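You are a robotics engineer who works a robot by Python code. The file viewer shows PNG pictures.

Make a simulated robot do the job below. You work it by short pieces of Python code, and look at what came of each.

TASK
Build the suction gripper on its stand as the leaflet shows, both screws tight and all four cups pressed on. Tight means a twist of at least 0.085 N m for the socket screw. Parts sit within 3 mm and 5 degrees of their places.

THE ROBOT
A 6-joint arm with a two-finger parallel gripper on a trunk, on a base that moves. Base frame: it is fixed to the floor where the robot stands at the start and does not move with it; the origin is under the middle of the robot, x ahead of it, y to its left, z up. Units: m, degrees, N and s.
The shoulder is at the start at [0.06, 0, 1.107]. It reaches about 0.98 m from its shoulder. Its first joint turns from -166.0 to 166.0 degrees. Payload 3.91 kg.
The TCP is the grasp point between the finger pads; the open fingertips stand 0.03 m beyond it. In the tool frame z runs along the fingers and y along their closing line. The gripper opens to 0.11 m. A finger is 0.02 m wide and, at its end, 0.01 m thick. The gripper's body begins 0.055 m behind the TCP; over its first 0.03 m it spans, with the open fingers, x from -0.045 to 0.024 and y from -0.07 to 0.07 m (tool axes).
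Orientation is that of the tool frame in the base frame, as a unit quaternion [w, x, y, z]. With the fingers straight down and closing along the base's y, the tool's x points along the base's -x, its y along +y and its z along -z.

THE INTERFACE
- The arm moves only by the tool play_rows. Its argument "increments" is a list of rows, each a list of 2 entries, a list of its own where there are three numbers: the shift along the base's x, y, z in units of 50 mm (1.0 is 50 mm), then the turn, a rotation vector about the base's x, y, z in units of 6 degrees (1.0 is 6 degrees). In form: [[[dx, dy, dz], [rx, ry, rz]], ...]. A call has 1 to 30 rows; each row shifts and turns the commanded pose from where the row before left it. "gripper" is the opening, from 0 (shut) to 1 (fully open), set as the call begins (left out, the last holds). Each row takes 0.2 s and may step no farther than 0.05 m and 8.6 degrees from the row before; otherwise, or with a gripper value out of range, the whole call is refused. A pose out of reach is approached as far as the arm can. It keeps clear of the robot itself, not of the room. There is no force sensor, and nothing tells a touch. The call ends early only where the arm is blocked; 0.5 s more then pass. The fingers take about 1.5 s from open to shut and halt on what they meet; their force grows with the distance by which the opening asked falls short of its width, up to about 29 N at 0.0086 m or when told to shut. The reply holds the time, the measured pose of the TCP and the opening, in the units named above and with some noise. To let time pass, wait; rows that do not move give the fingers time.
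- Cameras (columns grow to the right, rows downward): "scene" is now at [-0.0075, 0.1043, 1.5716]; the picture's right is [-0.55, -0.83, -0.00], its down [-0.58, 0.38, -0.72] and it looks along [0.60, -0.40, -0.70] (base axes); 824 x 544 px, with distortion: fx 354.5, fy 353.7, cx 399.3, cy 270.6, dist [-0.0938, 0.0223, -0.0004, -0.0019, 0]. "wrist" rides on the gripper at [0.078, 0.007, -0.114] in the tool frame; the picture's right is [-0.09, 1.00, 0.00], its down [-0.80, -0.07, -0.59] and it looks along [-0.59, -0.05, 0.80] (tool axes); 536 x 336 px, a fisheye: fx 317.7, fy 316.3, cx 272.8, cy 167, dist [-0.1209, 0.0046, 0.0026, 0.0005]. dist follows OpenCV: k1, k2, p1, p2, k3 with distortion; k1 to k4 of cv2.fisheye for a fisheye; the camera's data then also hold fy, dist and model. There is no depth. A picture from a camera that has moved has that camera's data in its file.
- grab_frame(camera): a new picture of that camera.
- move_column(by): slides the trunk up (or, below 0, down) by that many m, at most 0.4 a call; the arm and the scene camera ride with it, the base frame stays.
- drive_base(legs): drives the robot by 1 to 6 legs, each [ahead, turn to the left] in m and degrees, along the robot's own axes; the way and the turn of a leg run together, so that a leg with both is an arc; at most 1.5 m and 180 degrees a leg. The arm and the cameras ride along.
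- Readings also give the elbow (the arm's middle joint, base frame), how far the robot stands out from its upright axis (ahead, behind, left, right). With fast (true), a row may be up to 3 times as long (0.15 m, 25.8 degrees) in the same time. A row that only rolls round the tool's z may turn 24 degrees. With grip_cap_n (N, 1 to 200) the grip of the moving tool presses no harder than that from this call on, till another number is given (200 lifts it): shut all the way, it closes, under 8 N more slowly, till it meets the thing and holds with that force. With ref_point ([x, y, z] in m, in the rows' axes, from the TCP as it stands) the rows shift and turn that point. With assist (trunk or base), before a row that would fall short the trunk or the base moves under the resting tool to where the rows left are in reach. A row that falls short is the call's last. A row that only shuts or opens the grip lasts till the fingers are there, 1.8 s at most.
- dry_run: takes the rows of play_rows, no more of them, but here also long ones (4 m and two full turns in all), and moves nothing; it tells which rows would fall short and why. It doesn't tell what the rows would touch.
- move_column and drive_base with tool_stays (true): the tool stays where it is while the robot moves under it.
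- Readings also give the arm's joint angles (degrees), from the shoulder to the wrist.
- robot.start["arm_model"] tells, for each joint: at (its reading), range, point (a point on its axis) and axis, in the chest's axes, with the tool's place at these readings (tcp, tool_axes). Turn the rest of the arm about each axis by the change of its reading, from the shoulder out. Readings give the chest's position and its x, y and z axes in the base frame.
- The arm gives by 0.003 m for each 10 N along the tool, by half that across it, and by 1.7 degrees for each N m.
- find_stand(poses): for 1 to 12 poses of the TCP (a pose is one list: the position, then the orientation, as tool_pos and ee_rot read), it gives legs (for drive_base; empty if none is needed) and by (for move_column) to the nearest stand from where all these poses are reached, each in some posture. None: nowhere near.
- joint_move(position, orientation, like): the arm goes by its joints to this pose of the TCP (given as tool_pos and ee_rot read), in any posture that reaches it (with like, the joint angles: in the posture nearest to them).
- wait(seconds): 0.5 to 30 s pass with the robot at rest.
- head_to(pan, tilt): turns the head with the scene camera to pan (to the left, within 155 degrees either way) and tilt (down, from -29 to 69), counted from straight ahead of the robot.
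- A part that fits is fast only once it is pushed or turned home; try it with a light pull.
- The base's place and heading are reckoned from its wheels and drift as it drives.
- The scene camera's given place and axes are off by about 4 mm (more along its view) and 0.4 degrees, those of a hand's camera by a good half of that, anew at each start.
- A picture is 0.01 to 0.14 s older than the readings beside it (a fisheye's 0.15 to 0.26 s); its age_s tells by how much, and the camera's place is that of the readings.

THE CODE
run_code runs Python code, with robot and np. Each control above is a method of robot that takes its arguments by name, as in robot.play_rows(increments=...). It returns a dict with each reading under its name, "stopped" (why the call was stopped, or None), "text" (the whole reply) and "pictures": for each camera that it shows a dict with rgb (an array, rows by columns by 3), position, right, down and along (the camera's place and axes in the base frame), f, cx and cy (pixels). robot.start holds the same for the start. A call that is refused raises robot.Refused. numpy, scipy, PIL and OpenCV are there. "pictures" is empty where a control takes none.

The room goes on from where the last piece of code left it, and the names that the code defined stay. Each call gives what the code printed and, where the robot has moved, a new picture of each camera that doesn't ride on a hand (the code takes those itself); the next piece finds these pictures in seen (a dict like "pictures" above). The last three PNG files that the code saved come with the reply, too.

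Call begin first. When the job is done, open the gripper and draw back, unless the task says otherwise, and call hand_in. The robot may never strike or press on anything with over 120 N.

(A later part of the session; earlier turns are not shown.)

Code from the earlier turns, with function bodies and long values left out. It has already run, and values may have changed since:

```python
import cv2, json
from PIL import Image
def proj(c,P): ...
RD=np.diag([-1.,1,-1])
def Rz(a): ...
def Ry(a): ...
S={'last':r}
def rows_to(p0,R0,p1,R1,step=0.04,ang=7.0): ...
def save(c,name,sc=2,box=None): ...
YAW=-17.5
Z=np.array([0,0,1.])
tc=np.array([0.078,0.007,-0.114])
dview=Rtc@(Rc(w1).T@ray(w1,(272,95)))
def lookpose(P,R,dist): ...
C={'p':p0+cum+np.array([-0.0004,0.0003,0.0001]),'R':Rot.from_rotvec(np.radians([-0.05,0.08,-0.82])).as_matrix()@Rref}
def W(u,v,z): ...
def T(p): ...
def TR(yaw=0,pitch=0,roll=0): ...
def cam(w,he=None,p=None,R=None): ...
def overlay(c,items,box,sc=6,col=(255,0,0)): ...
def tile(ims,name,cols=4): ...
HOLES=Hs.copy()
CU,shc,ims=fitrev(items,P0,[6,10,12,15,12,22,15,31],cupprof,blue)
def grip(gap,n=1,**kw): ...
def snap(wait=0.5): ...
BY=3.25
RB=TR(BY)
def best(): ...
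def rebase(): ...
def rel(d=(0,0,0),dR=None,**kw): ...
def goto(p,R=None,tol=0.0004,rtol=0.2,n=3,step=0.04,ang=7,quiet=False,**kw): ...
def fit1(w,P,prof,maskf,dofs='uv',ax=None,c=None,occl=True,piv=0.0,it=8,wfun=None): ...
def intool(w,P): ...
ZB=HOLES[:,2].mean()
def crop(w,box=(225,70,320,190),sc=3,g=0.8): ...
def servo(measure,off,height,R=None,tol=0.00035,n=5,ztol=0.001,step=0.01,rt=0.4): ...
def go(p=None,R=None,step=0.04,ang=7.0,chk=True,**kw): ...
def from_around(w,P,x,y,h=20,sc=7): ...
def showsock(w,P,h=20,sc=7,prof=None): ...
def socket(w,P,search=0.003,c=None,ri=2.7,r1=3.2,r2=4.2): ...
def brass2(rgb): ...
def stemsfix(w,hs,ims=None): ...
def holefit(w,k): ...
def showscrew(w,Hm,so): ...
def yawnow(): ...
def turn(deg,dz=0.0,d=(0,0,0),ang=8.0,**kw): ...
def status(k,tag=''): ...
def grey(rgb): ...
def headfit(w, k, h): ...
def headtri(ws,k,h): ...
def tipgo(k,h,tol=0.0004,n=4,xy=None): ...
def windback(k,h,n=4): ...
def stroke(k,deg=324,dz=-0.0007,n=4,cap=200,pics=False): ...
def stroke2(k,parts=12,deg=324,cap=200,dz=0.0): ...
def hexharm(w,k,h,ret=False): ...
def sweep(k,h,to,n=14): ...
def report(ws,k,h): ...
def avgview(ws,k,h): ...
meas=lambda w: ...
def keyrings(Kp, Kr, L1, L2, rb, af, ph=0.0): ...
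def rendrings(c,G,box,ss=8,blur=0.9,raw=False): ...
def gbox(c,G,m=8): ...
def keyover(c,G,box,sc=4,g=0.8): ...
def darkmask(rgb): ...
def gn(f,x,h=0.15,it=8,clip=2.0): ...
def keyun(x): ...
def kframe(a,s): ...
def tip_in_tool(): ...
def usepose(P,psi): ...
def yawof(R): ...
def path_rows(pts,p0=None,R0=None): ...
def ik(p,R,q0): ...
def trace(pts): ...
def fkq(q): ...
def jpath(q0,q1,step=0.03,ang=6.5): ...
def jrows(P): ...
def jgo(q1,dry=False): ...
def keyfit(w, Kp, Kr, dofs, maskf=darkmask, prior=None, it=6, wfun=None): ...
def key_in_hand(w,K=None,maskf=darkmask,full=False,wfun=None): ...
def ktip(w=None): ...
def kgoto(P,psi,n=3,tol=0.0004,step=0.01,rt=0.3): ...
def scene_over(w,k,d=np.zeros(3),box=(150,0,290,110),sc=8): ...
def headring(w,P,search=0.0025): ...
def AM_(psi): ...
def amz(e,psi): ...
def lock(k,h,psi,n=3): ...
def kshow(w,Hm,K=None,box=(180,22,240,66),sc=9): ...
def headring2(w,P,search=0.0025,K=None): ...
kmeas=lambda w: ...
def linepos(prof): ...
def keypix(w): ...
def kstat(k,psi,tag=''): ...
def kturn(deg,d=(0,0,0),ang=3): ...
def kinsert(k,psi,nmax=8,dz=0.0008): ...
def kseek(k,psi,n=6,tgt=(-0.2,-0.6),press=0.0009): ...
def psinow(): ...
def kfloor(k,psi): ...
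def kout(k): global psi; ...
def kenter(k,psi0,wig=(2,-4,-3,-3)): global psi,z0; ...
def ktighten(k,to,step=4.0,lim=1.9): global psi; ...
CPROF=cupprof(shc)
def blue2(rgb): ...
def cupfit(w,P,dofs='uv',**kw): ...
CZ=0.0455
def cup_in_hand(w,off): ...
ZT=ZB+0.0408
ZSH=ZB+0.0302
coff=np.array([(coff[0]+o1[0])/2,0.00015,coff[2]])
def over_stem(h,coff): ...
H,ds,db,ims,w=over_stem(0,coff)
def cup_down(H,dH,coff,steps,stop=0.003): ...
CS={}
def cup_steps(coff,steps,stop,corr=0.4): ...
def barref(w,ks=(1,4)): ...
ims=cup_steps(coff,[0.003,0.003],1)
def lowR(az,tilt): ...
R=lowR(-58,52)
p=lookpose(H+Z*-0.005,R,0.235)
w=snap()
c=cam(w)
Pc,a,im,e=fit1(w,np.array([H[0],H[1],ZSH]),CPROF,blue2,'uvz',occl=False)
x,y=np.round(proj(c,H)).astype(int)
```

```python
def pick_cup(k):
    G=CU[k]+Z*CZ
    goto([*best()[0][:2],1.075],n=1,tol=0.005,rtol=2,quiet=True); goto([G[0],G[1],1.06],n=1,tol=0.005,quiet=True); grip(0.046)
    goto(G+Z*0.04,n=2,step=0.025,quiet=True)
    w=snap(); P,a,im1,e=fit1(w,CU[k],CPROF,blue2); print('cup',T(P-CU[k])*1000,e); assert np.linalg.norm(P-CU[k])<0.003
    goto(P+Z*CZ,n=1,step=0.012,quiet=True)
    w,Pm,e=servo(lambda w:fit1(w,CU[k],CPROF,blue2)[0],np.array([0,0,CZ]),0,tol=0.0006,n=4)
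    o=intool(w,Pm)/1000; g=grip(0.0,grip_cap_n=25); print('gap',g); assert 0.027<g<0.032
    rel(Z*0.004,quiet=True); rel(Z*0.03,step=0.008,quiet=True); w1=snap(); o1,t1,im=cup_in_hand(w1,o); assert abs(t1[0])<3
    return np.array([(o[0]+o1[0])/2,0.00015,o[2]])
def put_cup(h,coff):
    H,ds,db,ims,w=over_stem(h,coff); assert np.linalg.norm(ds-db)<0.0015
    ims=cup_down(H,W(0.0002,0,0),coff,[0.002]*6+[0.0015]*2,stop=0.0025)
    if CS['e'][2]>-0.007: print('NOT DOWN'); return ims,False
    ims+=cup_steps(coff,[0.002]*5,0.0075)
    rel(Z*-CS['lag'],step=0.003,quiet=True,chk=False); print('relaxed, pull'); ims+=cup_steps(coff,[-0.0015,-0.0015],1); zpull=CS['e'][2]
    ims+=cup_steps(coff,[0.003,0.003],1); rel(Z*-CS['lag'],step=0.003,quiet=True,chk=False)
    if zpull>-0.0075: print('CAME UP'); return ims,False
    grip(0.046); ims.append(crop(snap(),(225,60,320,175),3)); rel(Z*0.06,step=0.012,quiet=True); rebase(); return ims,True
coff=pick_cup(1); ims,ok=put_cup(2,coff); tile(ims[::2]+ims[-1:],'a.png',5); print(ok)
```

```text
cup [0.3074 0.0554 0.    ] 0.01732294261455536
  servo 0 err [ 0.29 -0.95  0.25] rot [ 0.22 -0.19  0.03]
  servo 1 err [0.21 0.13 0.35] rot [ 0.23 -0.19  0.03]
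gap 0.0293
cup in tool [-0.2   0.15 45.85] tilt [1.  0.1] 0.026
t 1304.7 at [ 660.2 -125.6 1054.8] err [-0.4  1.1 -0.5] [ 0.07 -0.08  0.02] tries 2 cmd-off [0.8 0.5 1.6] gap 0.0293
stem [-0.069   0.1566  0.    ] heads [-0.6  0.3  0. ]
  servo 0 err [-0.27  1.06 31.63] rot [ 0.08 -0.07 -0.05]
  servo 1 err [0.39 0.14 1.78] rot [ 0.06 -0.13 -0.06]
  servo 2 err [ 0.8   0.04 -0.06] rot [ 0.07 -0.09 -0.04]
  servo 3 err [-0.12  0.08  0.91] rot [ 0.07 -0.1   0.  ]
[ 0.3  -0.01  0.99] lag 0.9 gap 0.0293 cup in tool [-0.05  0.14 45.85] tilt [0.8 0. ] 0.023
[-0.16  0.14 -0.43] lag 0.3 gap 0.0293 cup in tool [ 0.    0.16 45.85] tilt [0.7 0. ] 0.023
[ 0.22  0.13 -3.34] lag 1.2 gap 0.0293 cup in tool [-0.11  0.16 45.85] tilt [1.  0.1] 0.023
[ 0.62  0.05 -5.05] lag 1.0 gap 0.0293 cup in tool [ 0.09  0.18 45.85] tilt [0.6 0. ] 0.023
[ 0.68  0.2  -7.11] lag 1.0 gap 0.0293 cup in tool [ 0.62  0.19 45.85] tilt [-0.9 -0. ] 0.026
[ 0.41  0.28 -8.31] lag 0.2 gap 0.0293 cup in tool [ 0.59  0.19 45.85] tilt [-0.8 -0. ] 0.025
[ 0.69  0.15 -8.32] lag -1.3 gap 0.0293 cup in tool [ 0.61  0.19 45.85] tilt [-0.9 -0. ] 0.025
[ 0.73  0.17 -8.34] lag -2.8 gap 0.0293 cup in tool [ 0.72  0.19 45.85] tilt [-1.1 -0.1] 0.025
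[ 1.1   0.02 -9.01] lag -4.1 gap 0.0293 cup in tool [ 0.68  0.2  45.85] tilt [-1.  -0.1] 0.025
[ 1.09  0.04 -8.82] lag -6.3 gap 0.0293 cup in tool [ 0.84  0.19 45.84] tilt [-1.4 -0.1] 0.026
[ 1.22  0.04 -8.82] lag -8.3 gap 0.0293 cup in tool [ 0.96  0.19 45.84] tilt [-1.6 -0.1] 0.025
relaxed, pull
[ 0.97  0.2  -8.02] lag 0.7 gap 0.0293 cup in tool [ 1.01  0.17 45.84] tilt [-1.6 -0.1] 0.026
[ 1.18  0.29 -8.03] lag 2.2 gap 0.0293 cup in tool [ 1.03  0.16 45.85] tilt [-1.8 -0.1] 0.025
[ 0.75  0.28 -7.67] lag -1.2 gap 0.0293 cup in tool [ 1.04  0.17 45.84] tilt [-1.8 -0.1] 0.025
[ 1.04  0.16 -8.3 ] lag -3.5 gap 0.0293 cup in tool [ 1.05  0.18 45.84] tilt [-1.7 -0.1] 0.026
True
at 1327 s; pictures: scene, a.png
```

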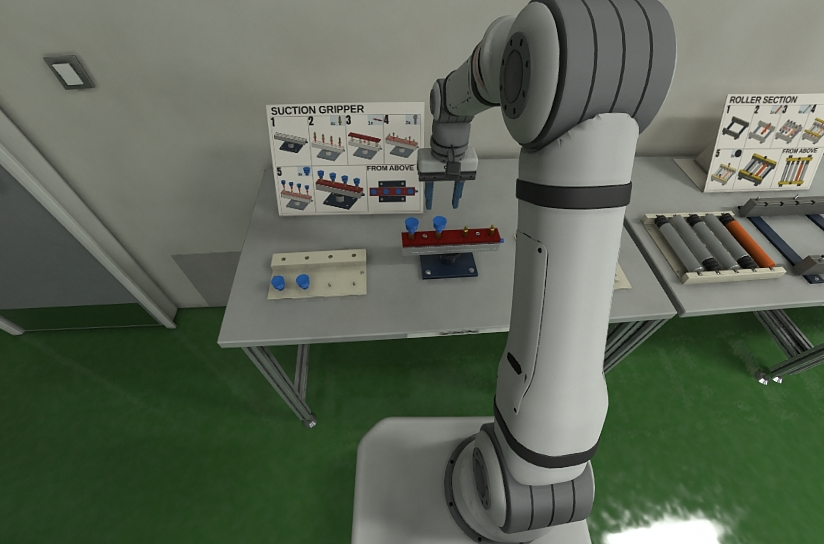

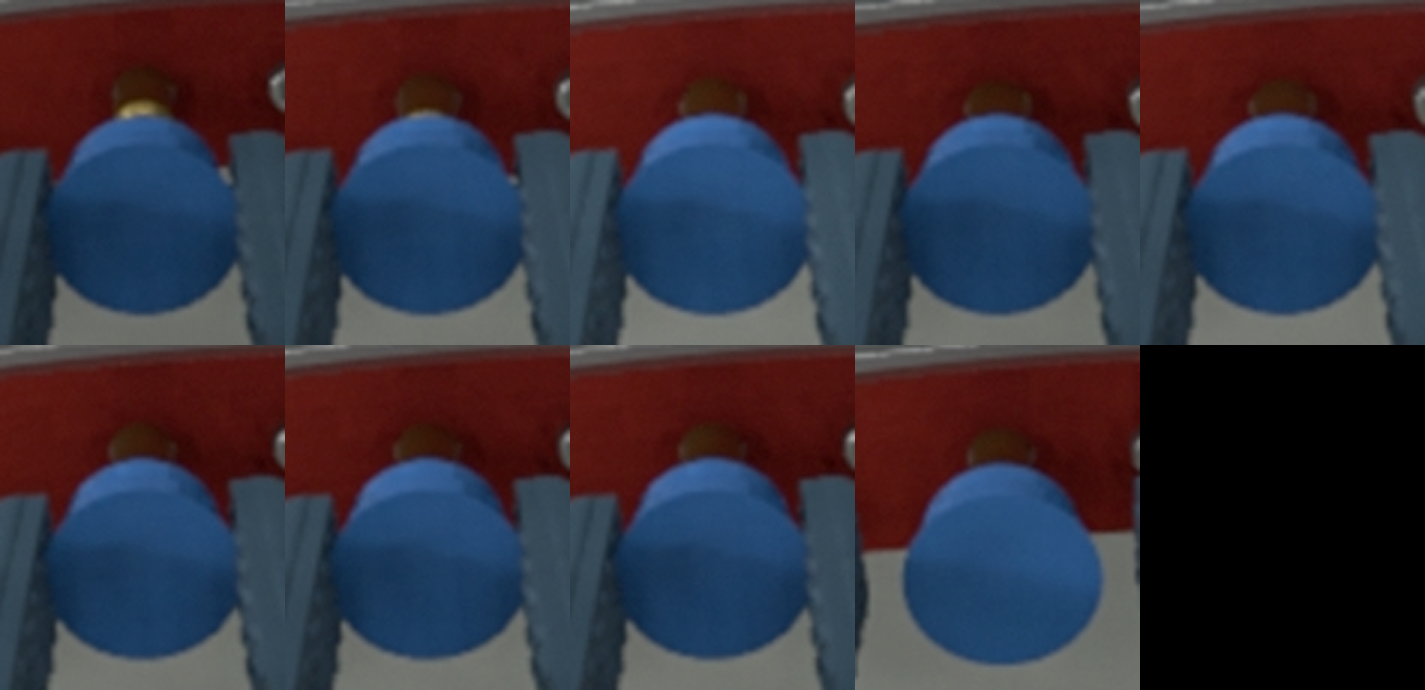

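```python
coff=pick_cup(2); ims,ok=put_cup(3,coff); tile(ims[::2]+ims[-1:],'a.png',5); print(ok)
if ok:
    coff=pick_cup(3); ims,ok=put_cup(5,coff); tile(ims[::2]+ims[-1:],'b.png',5); print(ok)
```

```text
cup [ 0.4575 -0.5108  0.    ] 0.014974448829889297
  servo 0 err [-1.21 -0.1  -1.27] rot [-0.32  0.15 -0.25]
  servo 1 err [ 0.39 -0.15 -1.2 ] rot [-0.37  0.2  -0.24]
  servo 2 err [-0.73 -0.04 -0.02] rot [-0.32  0.15 -0.25]
  servo 3 err [0.15 0.01 0.17] rot [-0.28  0.12 -0.25]
gap 0.029
cup in tool [ 0.69  0.14 45.67] tilt [-1.8 -0.1] 0.028
t 1345.8 at [ 665.2 -191.  1054.4] err [ 0.6 -0.1 -0.8] [ 0.32  0.13 -0.29] tries 2 cmd-off [-0.3  0.1  0.8] gap 0.029
stem [-0.3994  0.0736  0.    ] heads [-0.85 -0.25  0.  ]
  servo 0 err [ 0.64  0.71 31.22] rot [ 0.32  0.2  -0.18]
  servo 1 err [-0.07  0.77 -0.49] rot [ 0.29  0.2  -0.23]
  servo 2 err [ 0.03  0.77 -0.49] rot [ 0.29  0.2  -0.23]
  servo 3 err [-0.03 -0.33  0.79] rot [ 0.3   0.14 -0.24]
[ 0.17 -0.74  1.79] lag 0.0 gap 0.029 cup in tool [ 0.44  0.15 45.67] tilt [-0.8 -0. ] 0.029
[-0.19 -0.59 -0.16] lag -0.0 gap 0.029 cup in tool [ 0.36  0.13 45.67] tilt [-0.5 -0. ] 0.029
[ 0.01 -0.13 -1.17] lag -1.0 gap 0.029 cup in tool [ 0.34  0.14 45.67] tilt [-0.5 -0. ] 0.029
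[ 0.18 -0.11 -4.06] lag -0.1 gap 0.029 cup in tool [ 0.02  0.11 45.67] tilt [0.1 0. ] 0.029
[ 0.19 -0.12 -6.31] lag 0.1 gap 0.029 cup in tool [ 0.4   0.12 45.67] tilt [-1.  -0.1] 0.031
[ 0.04 -0.08 -7.96] lag -0.2 gap 0.029 cup in tool [ 0.69  0.14 45.67] tilt [-1.8 -0.1] 0.033
[ 0.24  0.16 -8.57] lag -1.1 gap 0.029 cup in tool [ 0.72  0.14 45.67] tilt [-1.9 -0.1] 0.032
[ 0.34  0.5  -9.23] lag -2.0 gap 0.029 cup in tool [ 0.72  0.15 45.67] tilt [-1.8 -0.1] 0.033
[ 0.16  0.3  -8.85] lag -4.4 gap 0.029 cup in tool [ 0.79  0.16 45.67] tilt [-2.  -0.1] 0.033
[ 0.32  0.32 -8.8 ] lag -6.4 gap 0.029 cup in tool [ 0.76  0.15 45.67] tilt [-1.9 -0.1] 0.032
[ 0.32  0.31 -8.81] lag -8.4 gap 0.029 cup in tool [ 0.83  0.15 45.67] tilt [-2.1 -0.1] 0.032
relaxed, pull
[ 0.13  0.2  -8.6 ] lag 1.3 gap 0.029 cup in tool [ 0.84  0.15 45.67] tilt [-2.1 -0.1] 0.033
[ 0.04  0.19 -8.59] lag 2.8 gap 0.029 cup in tool [ 0.81  0.14 45.67] tilt [-2.1 -0.1] 0.033
[ 0.1   0.19 -8.6 ] lag -0.2 gap 0.029 cup in tool [ 0.83  0.15 45.67] tilt [-2.1 -0.1] 0.032
[ 0.37  0.5  -9.27] lag -2.5 gap 0.029 cup in tool [ 0.87  0.14 45.67] tilt [-2.2 -0.1] 0.032
True
cup [ 0.1843 -0.3876  0.    ] 0.016302406787872314
  servo 0 err [ 0.25 -0.45  0.44] rot [ 0.34  0.06 -0.21]
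gap 0.0294
cup in tool [ 0.82  0.11 45.94] tilt [-0.9 -0. ] 0.029
t 1385.3 at [ 668.1 -254.8 1055.7] err [-0.2  0.2  0.3] [-0.09  0.12 -0.22] tries 2 cmd-off [-0.8 -1.6  0.3] gap 0.0294
stem [0.4899 0.5721 0.    ] heads [-0.   0.2  0. ]
  servo 0 err [-0.07 -0.09 33.1 ] rot [-0.11  0.05 -0.24]
  servo 1 err [-0.22 -1.14 -0.09] rot [-0.1   0.06 -0.22]
  servo 2 err [0.02 0.02 0.61] rot [-0.08  0.12 -0.28]
[ 0.15 -0.1   1.37] lag 0.2 gap 0.0294 cup in tool [ 0.55  0.12 45.94] tilt [0.1 0. ] 0.026
[ 0.68  0.06 -0.74] lag 0.3 gap 0.0294 cup in tool [ 0.44  0.13 45.94] tilt [0.4 0. ] 0.025
[ 0.15  0.22 -2.51] lag 0.1 gap 0.0294 cup in tool [ 0.62  0.14 45.94] tilt [-0.1 -0. ] 0.026
[ 0.13  0.07 -4.08] lag -0.3 gap 0.0294 cup in tool [ 0.84  0.15 45.94] tilt [-0.6 -0. ] 0.03
[-0.53  0.48 -6.98] lag 0.6 gap 0.0294 cup in tool [ 0.93  0.19 45.94] tilt [-1.  -0.1] 0.036
[-0.31  0.32 -7.27] lag -1.1 gap 0.0294 cup in tool [ 0.78  0.22 45.94] tilt [-0.8 -0. ] 0.034
[-0.03  0.4  -7.58] lag -2.3 gap 0.0294 cup in tool [ 0.83  0.22 45.94] tilt [-0.8 -0. ] 0.034
[ 0.16  0.45 -7.84] lag -3.5 gap 0.0294 cup in tool [ 0.91  0.22 45.94] tilt [-1.  -0.1] 0.034
[ 0.45  0.46 -8.23] lag -5.2 gap 0.0294 cup in tool [ 0.94  0.21 45.94] tilt [-1.1 -0.1] 0.033
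[ 0.47  0.41 -8.24] lag -7.2 gap 0.0294 cup in tool [ 0.94  0.2  45.94] tilt [-1.  -0.1] 0.033
[ 0.86  0.35 -8.33] lag -9.1 gap 0.0294 cup in tool [ 1.23  0.24 45.94] tilt [-1.7 -0.1] 0.033
relaxed, pull
[ 0.09  0.19 -7.33] lag 0.5 gap 0.0294 cup in tool [ 1.    0.22 45.94] tilt [-1.3 -0.1] 0.035
[ 0.05  0.13 -7.32] lag 2.0 gap 0.0294 cup in tool [ 1.    0.23 45.94] tilt [-1.3 -0.1] 0.035
[ 0.15  0.24 -7.63] lag -0.7 gap 0.0294 cup in tool [ 1.    0.22 45.94] tilt [-1.3 -0.1] 0.035
[ 0.27  0.16 -7.64] lag -3.7 gap 0.0294 cup in tool [ 1.03  0.22 45.94] tilt [-1.4 -0.1] 0.035
CAME UP
False
at 1405 s; pictures: scene, a.png, b.png
```

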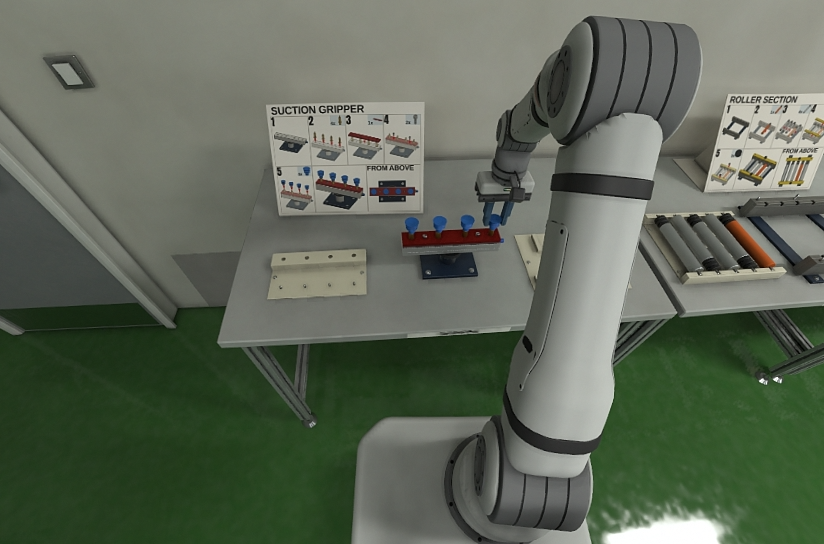

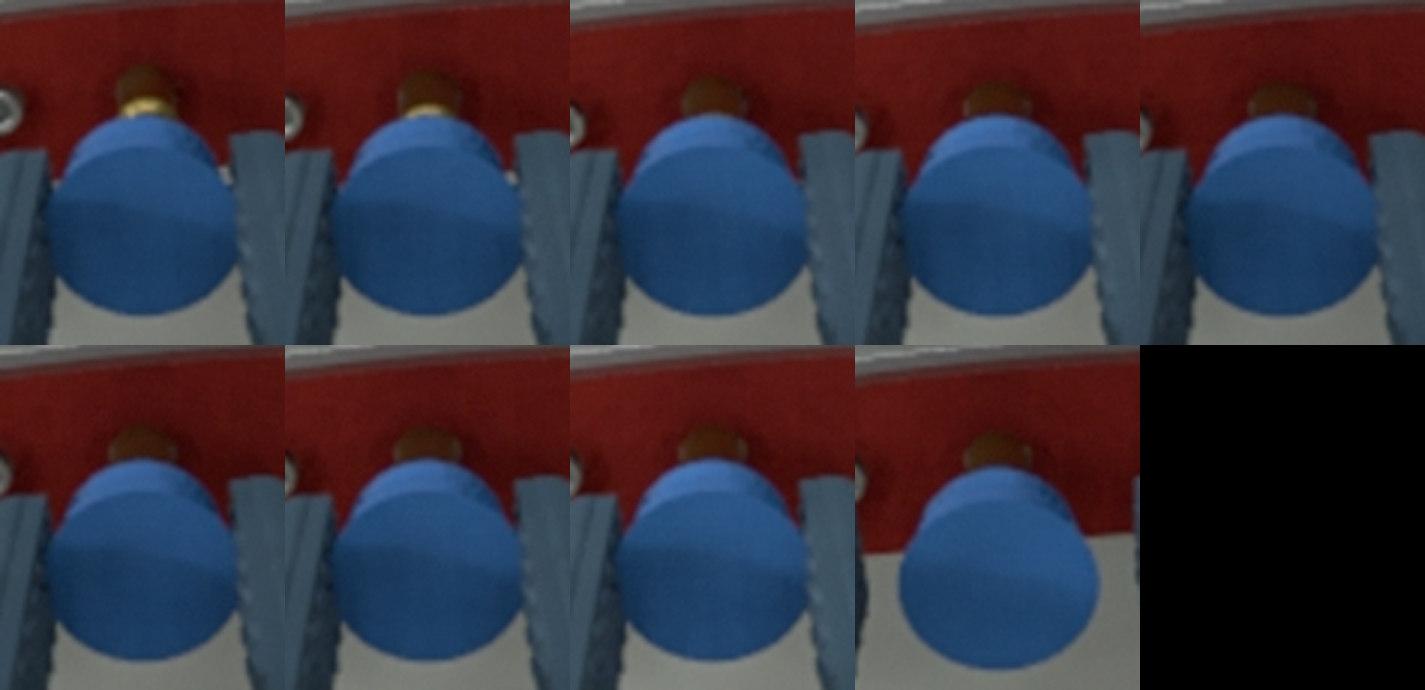

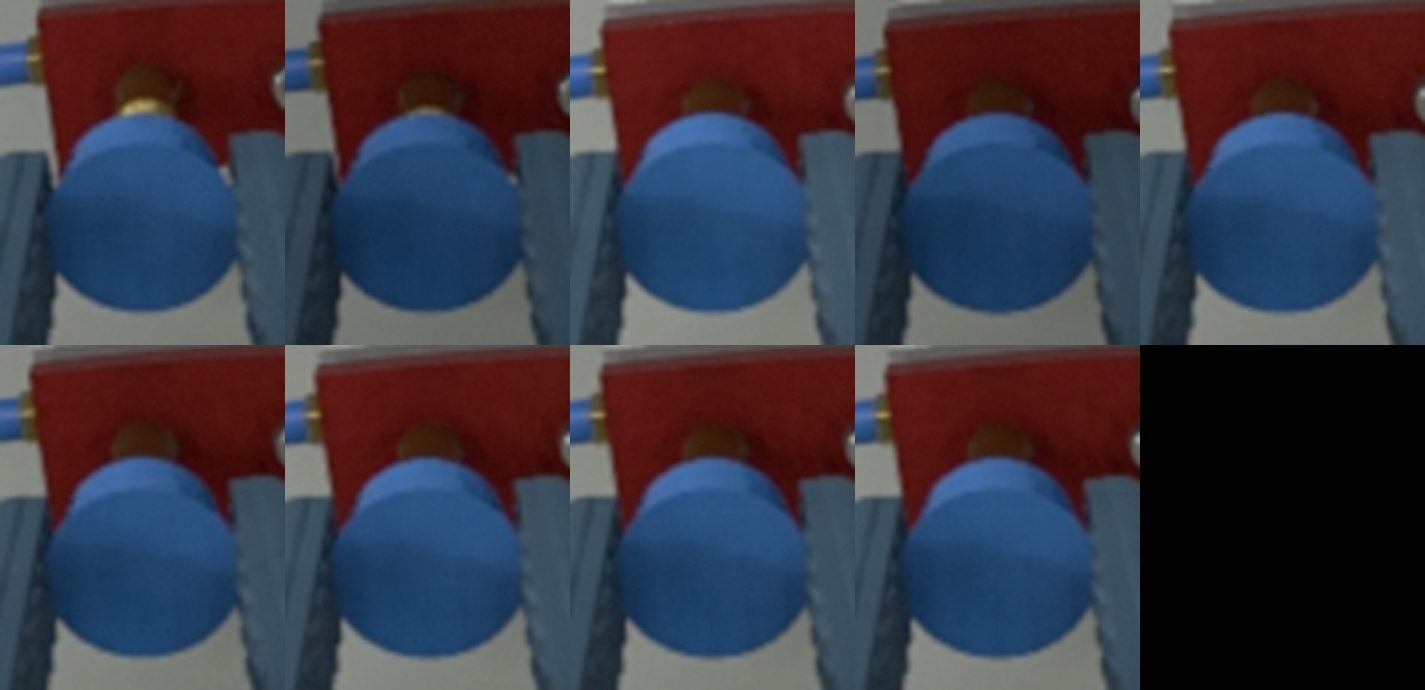

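```python
import inspect
ims=cup_steps(coff,[0.002]*5,0.010)
rel(Z*-CS['lag'],step=0.003,quiet=True,chk=False)
w=snap(); print(np.round(T(w['bp']+w['bR']@coff-CS['meas'](w))*1000,2))
print(grip(0.046)); ims.append(crop(snap(),(225,60,320,175),3))
rel(Z*0.06,step=0.012); rebase()
w=snap(); ims.append(crop(w,(225,60,320,175),3))
tile(ims,'a.png',4)
Image.fromarray(w['rgb']).resize((1072,672),Image.BICUBIC).save('b.png')
print(T(C['p']))
```

```text
[ 0.39  0.28 -8.  ] lag -1.6 gap 0.0294 cup in tool [ 1.06  0.22 45.94] tilt [-1.4 -0.1] 0.035
[ 0.4   0.24 -8.  ] lag -3.6 gap 0.0294 cup in tool [ 1.08  0.23 45.94] tilt [-1.5 -0.1] 0.034
[ 0.28  0.24 -7.7 ] lag -5.9 gap 0.0294 cup in tool [ 1.08  0.22 45.94] tilt [-1.5 -0.1] 0.034
[ 0.66  0.3  -8.41] lag -7.2 gap 0.0294 cup in tool [ 1.11  0.24 45.94] tilt [-1.5 -0.1] 0.034
[ 0.68  0.36 -8.48] lag -9.2 gap 0.0294 cup in tool [ 1.19  0.22 45.94] tilt [-1.7 -0.1] 0.035
[ 0.04  0.18 -7.3 ]
0.0464
t 1413.5 cmd(uvz mm) [ 667.1 -255.9 1071.4] err [ 0.8 -0.2  2.6] rerr [-0.29  0.01  0.03] gap 0.0464
[ 0.6677 -0.2558  1.0724]
at 1414 s; pictures: scene, a.png, b.png
```

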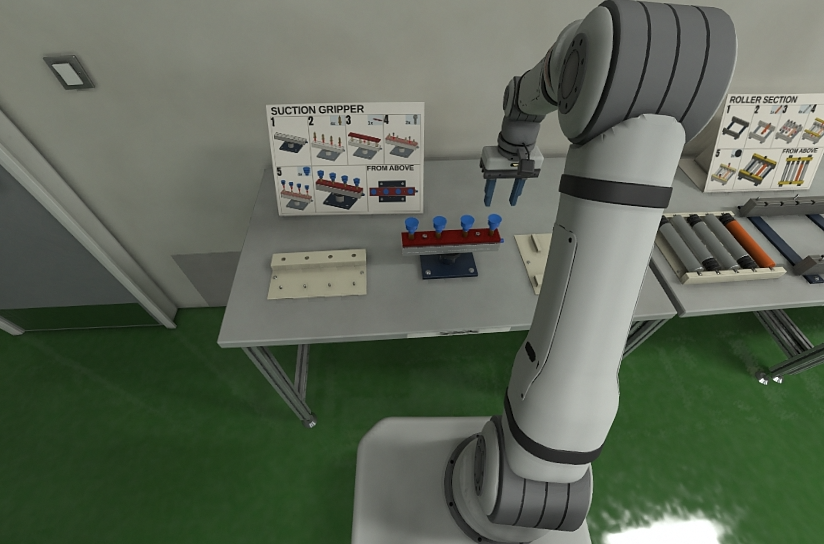

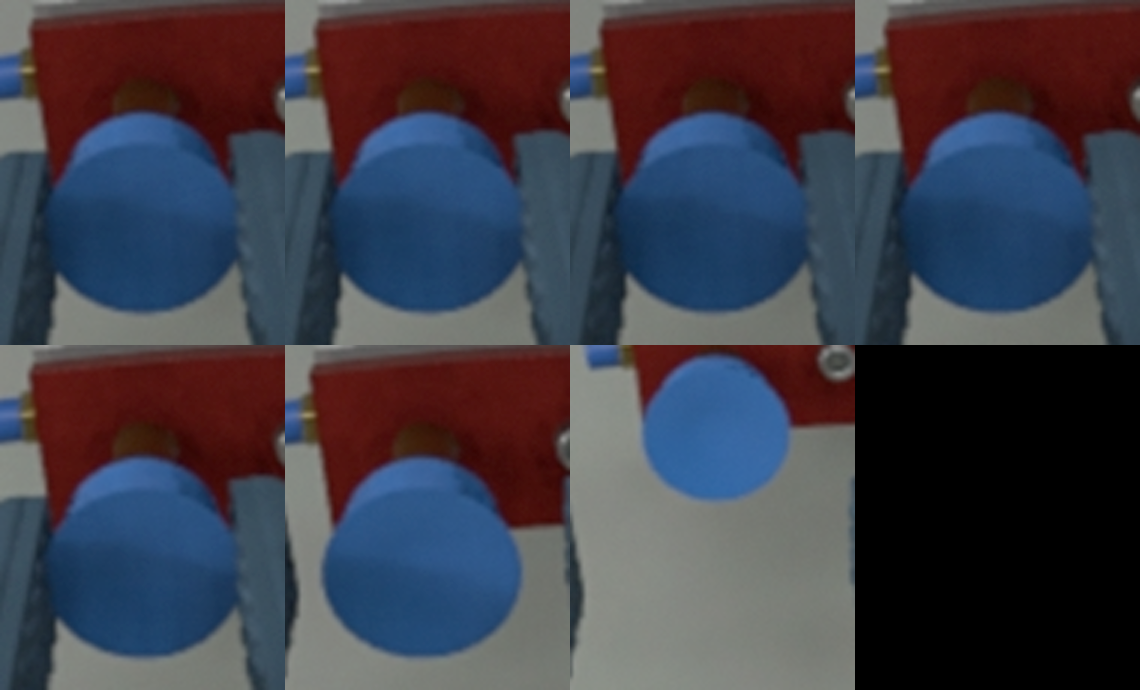

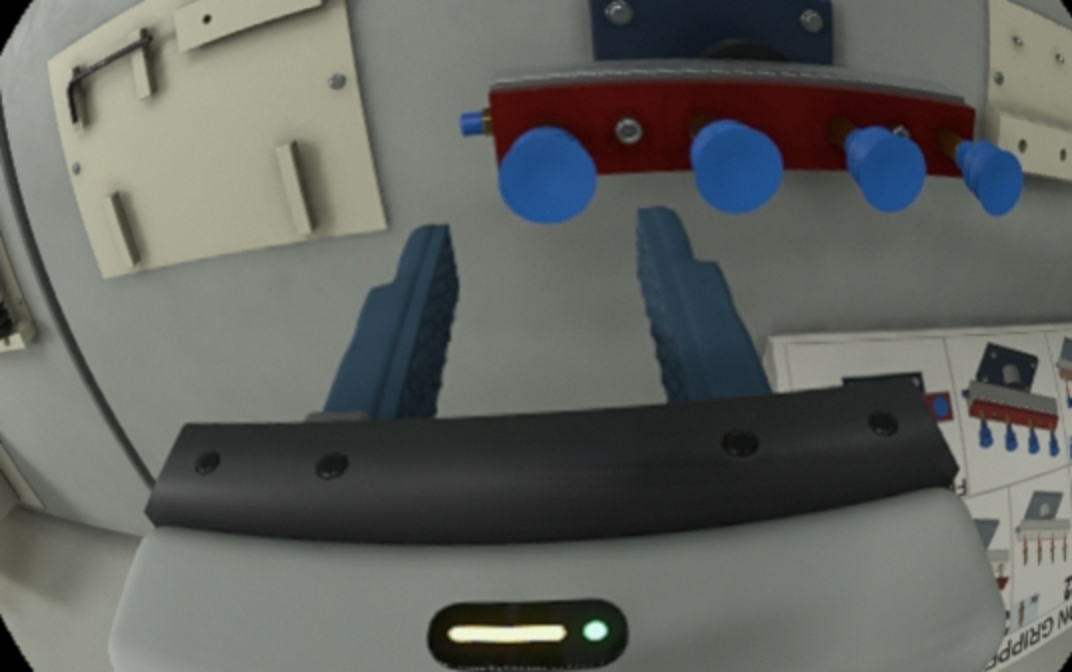

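```python
print(RD, YAW, tc, dview, ZT, ZSH, ZB)
print([np.round(T(h),4) for h in HOLES])
def cand(P,R,d):
    p=lookpose(P,R,d)
    tips=[T(p+R@np.array([0,s*0.06,0.03])) for s in (-1,1)]
    camp=T(p+R@tc)
    rows=rows_to(C['p'],C['R'],p,R,0.045,8)
    t=robot.dry_run(increments=rows)['text'] if len(rows)<=30 else 'long'
    print('tcp',np.round(T(p),3),'tips',np.round(tips,3).tolist(),'cam',np.round(camp,3),t[:200])
P5=HOLES[5].copy(); P5[2]=0.972
P3=HOLES[3].copy(); P3[2]=0.972
for az,t in [(58,52),(45,52),(35,52),(-35,52),(-45,52)]:
    print(az,t); cand((P5+P3)/2,lowR(az,t),0.25)
```

```text
[[-1.  0.  0.]
 [ 0.  1.  0.]
 [ 0.  0. -1.]] -17.5 [ 0.078  0.007 -0.114] [-0.3958 -0.0379  0.9176] 0.974470005612192 0.9638700056121919 0.9336700056121919
[array([ 0.6571, -0.0625,  0.9337]), array([ 0.6588, -0.0946,  0.9337]), array([ 0.6606, -0.1266,  0.9337]), array([ 0.6642, -0.1907,  0.9337]), array([ 0.666 , -0.2228,  0.9337]), array([ 0.6678, -0.255 ,  0.9337])]
58 52
tcp [ 0.609 -0.31   1.027] tips [[0.672, -0.321, 1.008], [0.571, -0.258, 1.008]] cam [ 0.53  -0.423  1.035] every row is in reach
45 52
tcp [ 0.591 -0.295  1.027] tips [[0.65, -0.32, 1.008], [0.565, -0.235, 1.008]] cam [ 0.488 -0.387  1.035] every row is in reach
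35 52
tcp [ 0.58  -0.28   1.027] tips [[0.633, -0.316, 1.008], [0.564, -0.218, 1.008]] cam [ 0.463 -0.354  1.035] every row is in reach
-35 52
tcp [ 0.582 -0.161  1.027] tips [[0.567, -0.224, 1.008], [0.636, -0.126, 1.008]] cam [ 0.473 -0.076  1.035] every row is in reach
-45 52
tcp [ 0.594 -0.148  1.027] tips [[0.569, -0.207, 1.008], [0.653, -0.122, 1.008]] cam [ 0.502 -0.045  1.035] every row is in reach
at 1414 s; pictures: scene
```

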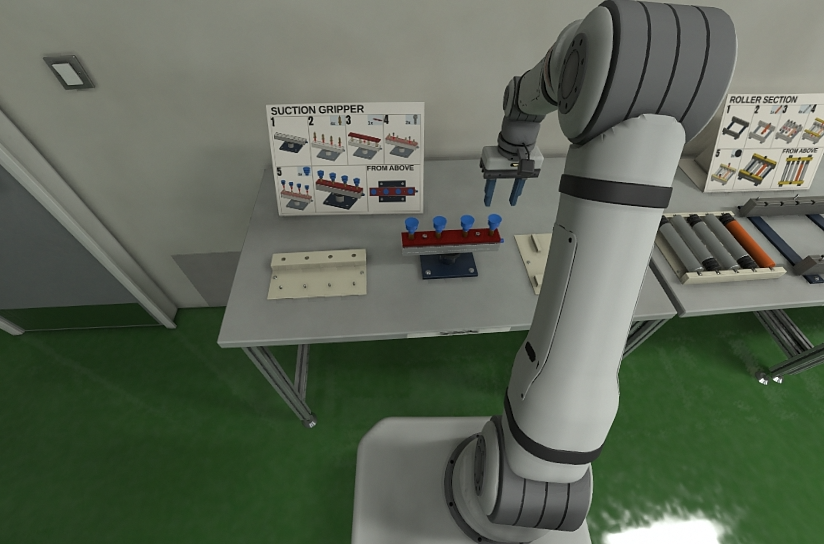

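```python
go(W(0.60,-0.29,1.10),TR(45)); grip(0.11)
R=lowR(45,52); p=lookpose((P5+P3)/2,R,0.25)
go(p+Z*0.04,R); go(p,R)
w=snap(0.8); wS1=w
Image.fromarray(w['rgb']).resize((1072,672),Image.BICUBIC).save('a.png')
print(CPROF)
```

```text
t 1415.8 cmd(uvz mm) [ 600. -290. 1100.] err [ 0.3  2.6 -0.1] rerr [ 0.22 -0.14  0.16] gap 0.0464
t 1419.0 cmd(uvz mm) [ 590.8 -294.5 1066.5] err [-0.2  1.6 -0. ] rerr [-0.12 -0.28  0.19] gap 0.1096
t 1419.6 cmd(uvz mm) [ 590.8 -294.5 1026.5] err [-1.6  1.7 -1.1] rerr [-0.03 -0.22  0.24] gap 0.1096
[(0, np.float64(6.899109383173118)), (np.float64(10.0349575849372), np.float64(6.899109383173118)), (np.float64(14.13698578898225), np.float64(13.162646884093627)), (np.float64(17.61968544313533), np.float64(10.162646884093627)), (np.float64(21.102385097288415), np.float64(13.81664266762361)), (np.float64(25.93784819640534), np.float64(10.81664266762361)), (np.float64(30.273311295522262), np.float64(15.742833649282066)), (np.float64(30.773311295522262), np.float64(15.742833649282066))]
at 1420 s; pictures: scene, a.png
```

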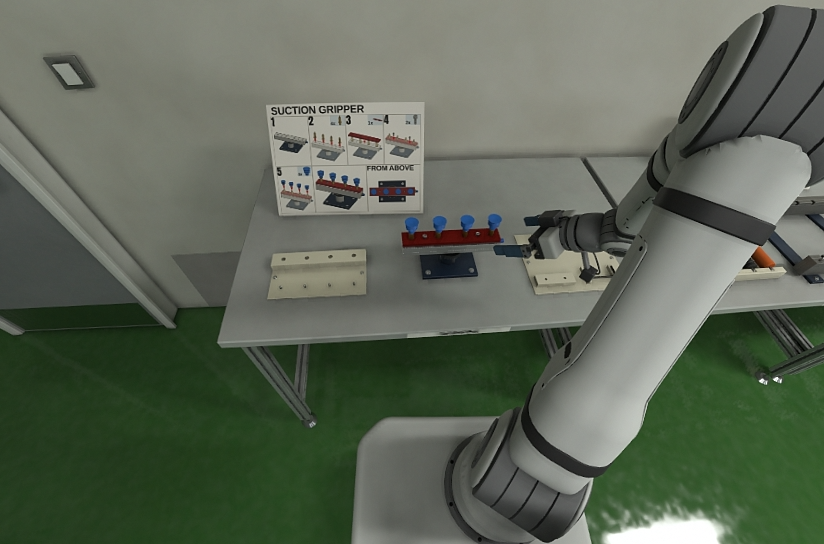

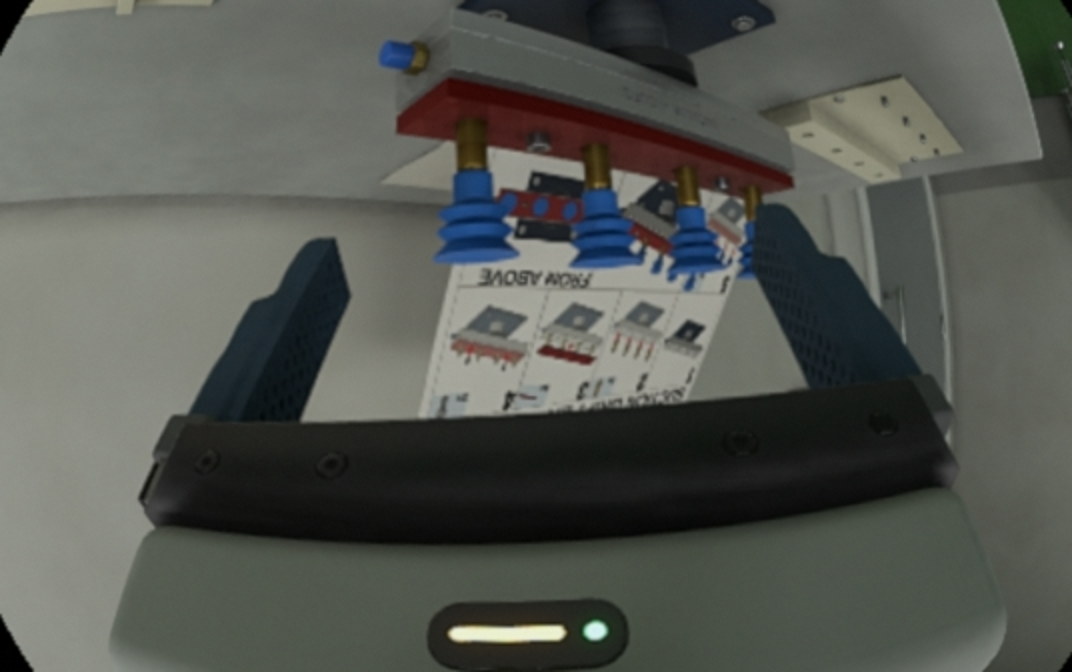

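```python
c=cam(wS1)
box=(190,0,410,150)
objs=[]
for h in (0,2,3,5):
    P=HOLES[h].copy(); P[2]=ZSH
    objs.append((P,CPROF))
im=overlay(c,objs,box,5)
im0=crop(wS1,box,5)
Image.fromarray(np.ascontiguousarray(im[::-1,::-1])).save('a.png')
Image.fromarray(np.ascontiguousarray(im0[::-1,::-1])).save('b.png')
```

```text
at 1420 s; pictures: a.png, b.png
```

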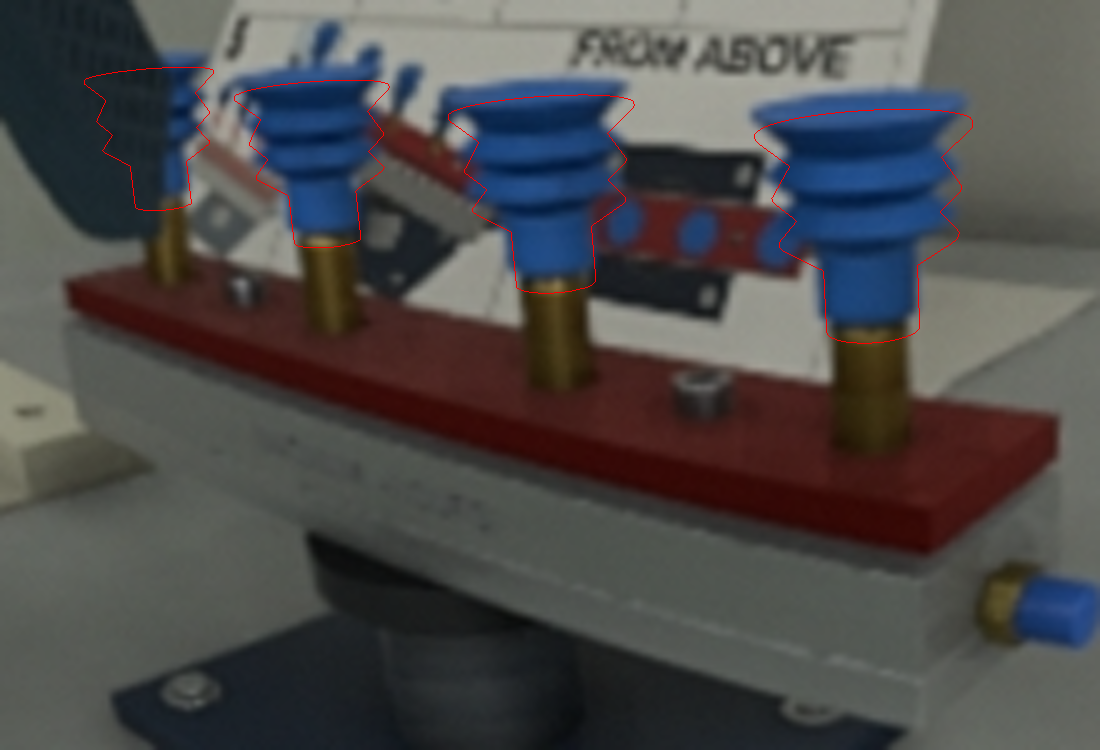

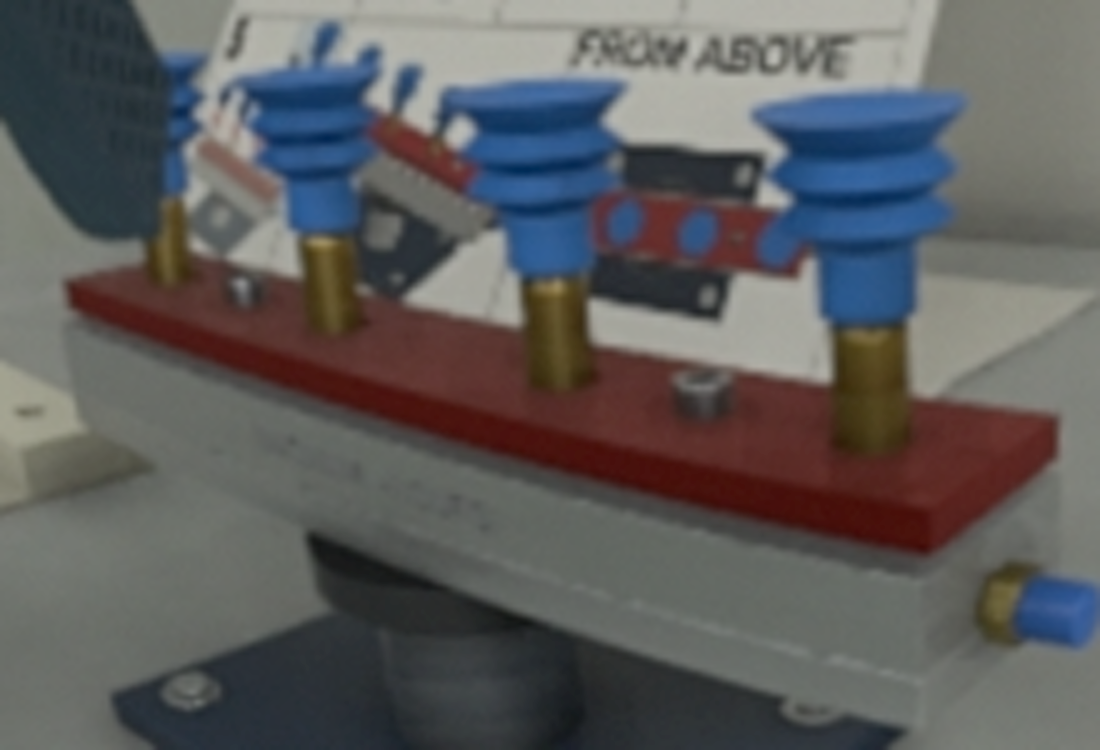

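```python
R=lowR(45,52)
d=R@np.array([0,0,1.]); d[2]=0; d/=np.linalg.norm(d)
P=HOLES[5].copy(); P[2]=0.972
campos=P-d*0.215
p=campos-R@tc
print('tcp',T(p),'tips',[np.round(T(p+R@np.array([0,s*0.06,0.03])),3) for s in (-1,1)],'cam',T(campos))
p_hi=p.copy(); p_hi[2]=C['p'][2]
go(p_hi,R,step=0.015); go(p,R,step=0.015)
w=snap(0.8); wS2=w
Image.fromarray(w['rgb'][::-1,::-1]).resize((1072,672),Image.BICUBIC).save('a.png')
c=cam(w); q=proj(c,P); print(q)
box=(int(q[0])-35,int(q[1])-60,int(q[0])+135,int(q[1])+50)
Image.fromarray(np.ascontiguousarray(crop(w,box,7)[::-1,::-1])).save('b.png')
```

```text
tcp [ 0.6182 -0.3145  0.9633] tips [array([ 0.677, -0.34 ,  0.945]), array([ 0.592, -0.255,  0.945])] cam [ 0.5158 -0.407   0.972 ]
t 1421.3 cmd(uvz mm) [ 618.2 -314.5 1026.5] err [-0.4  0.5 -1. ] rerr [ 0.01 -0.08  0.3 ] gap 0.1096
t 1422.7 cmd(uvz mm) [ 618.2 -314.5  963.3] err [-0.4  1.5  0.2] rerr [-0.07 -0.25  0.09] gap 0.1096
[287.5158 175.5798]
at 1423 s; pictures: scene, a.png, b.png
```

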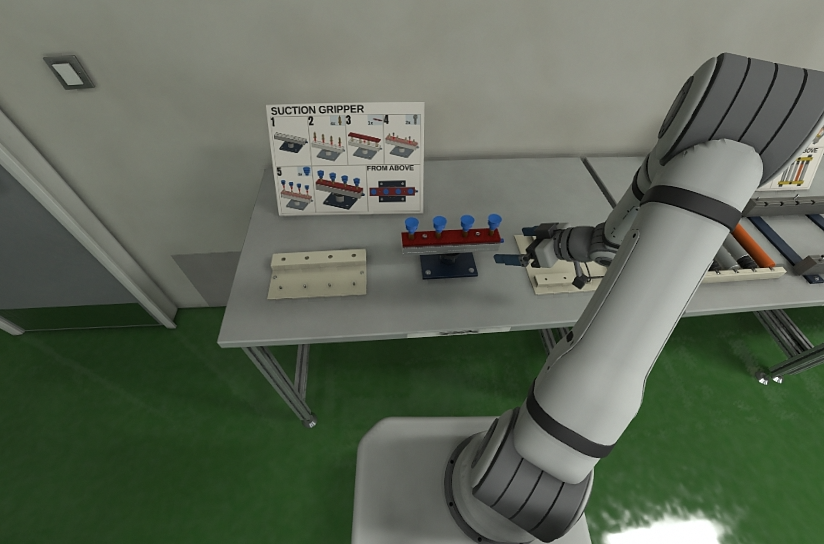

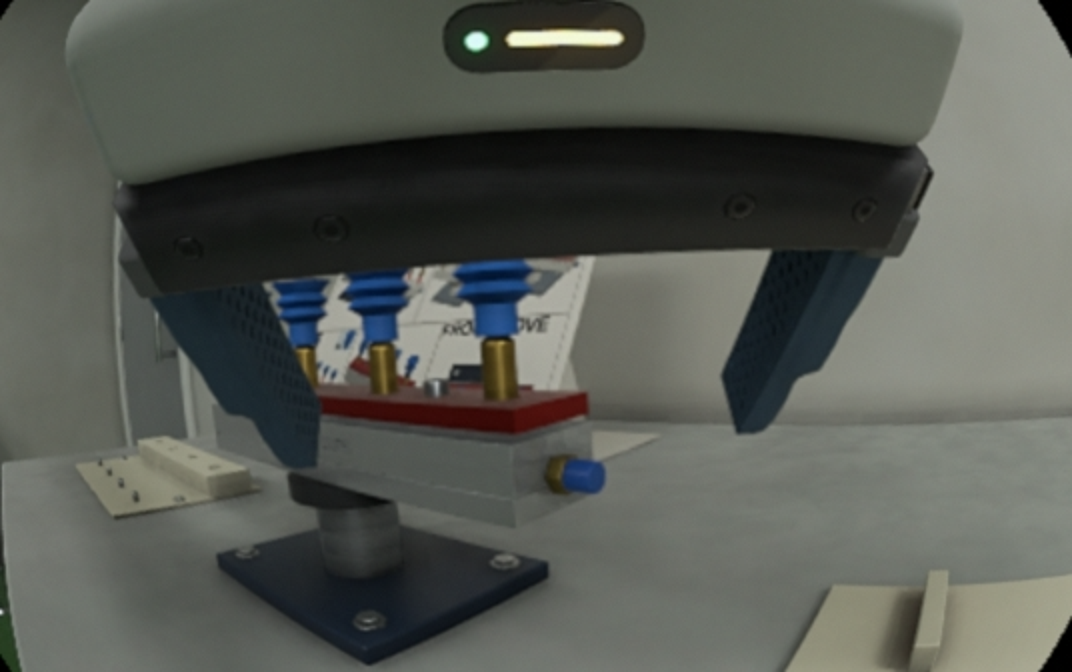

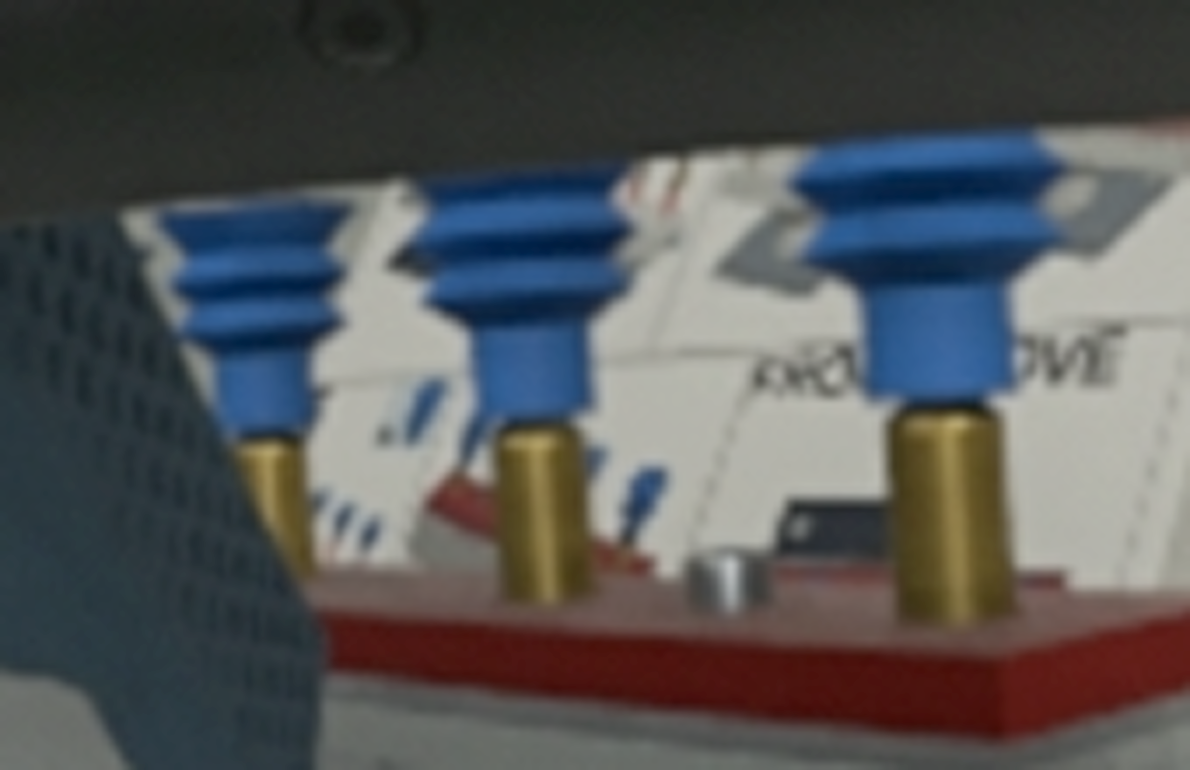

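```python
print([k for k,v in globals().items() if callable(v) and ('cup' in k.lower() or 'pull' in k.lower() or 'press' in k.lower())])
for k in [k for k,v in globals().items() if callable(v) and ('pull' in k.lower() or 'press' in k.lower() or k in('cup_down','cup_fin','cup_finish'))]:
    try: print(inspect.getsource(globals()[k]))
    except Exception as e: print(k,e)
POSE_S2=(C['p'].copy(),C['R'].copy())
def avg(n=6):
    ws=[snap(0.5) for _ in range(n)]
    w=dict(ws[-1]); w['rgb']=np.mean([x['rgb'].astype(np.float32) for x in ws],0).round().astype(np.uint8); return w
wA=avg()
def rect(w,h,sc=20):
    # picture of the upright plane through stem h, facing the camera
    c=cam(w); P=HOLES[h].copy(); d=P-c['position']; d[2]=0; d/=np.linalg.norm(d); s=np.cross(d,Z)
    xs=np.arange(-10,10,1/sc)/1000; zs=np.arange(0.985,0.935,-1/sc/1000)
    G=np.array([P[0],P[1],0])[None,None]+xs[None,:,None]*s+zs[:,None,None]*Z
    q=proj(c,G.reshape(-1,3)).reshape(len(zs),len(xs),2).astype(np.float32)
    return cv2.remap(w['rgb'],q[...,0],q[...,1],cv2.INTER_CUBIC),zs
ims=[]
for h in (2,3,5):
    im,zs=rect(wA,h); im=np.clip((im/255.)**0.8*255,0,255).astype(np.uint8)
    for z in np.arange(0.935,0.985,0.001):
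        y=int((0.985-z)*20000); cv2.line(im,(0,y),(25 if round(z*1000)%5==0 else 10,y),(255,0,0),1)
        if round(z*1000)%5==0: cv2.putText(im,str(round(z*1000)),(28,y+4),0,0.45,(255,0,0),1)
    ims.append(im)
tile(ims,'a.png',3)
```

```text
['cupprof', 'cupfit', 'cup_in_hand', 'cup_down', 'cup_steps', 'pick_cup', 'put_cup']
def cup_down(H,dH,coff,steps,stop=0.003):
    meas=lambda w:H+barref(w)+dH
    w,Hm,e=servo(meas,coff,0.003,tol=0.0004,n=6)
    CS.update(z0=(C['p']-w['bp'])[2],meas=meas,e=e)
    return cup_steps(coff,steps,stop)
at 1427 s; pictures: scene, a.png
```

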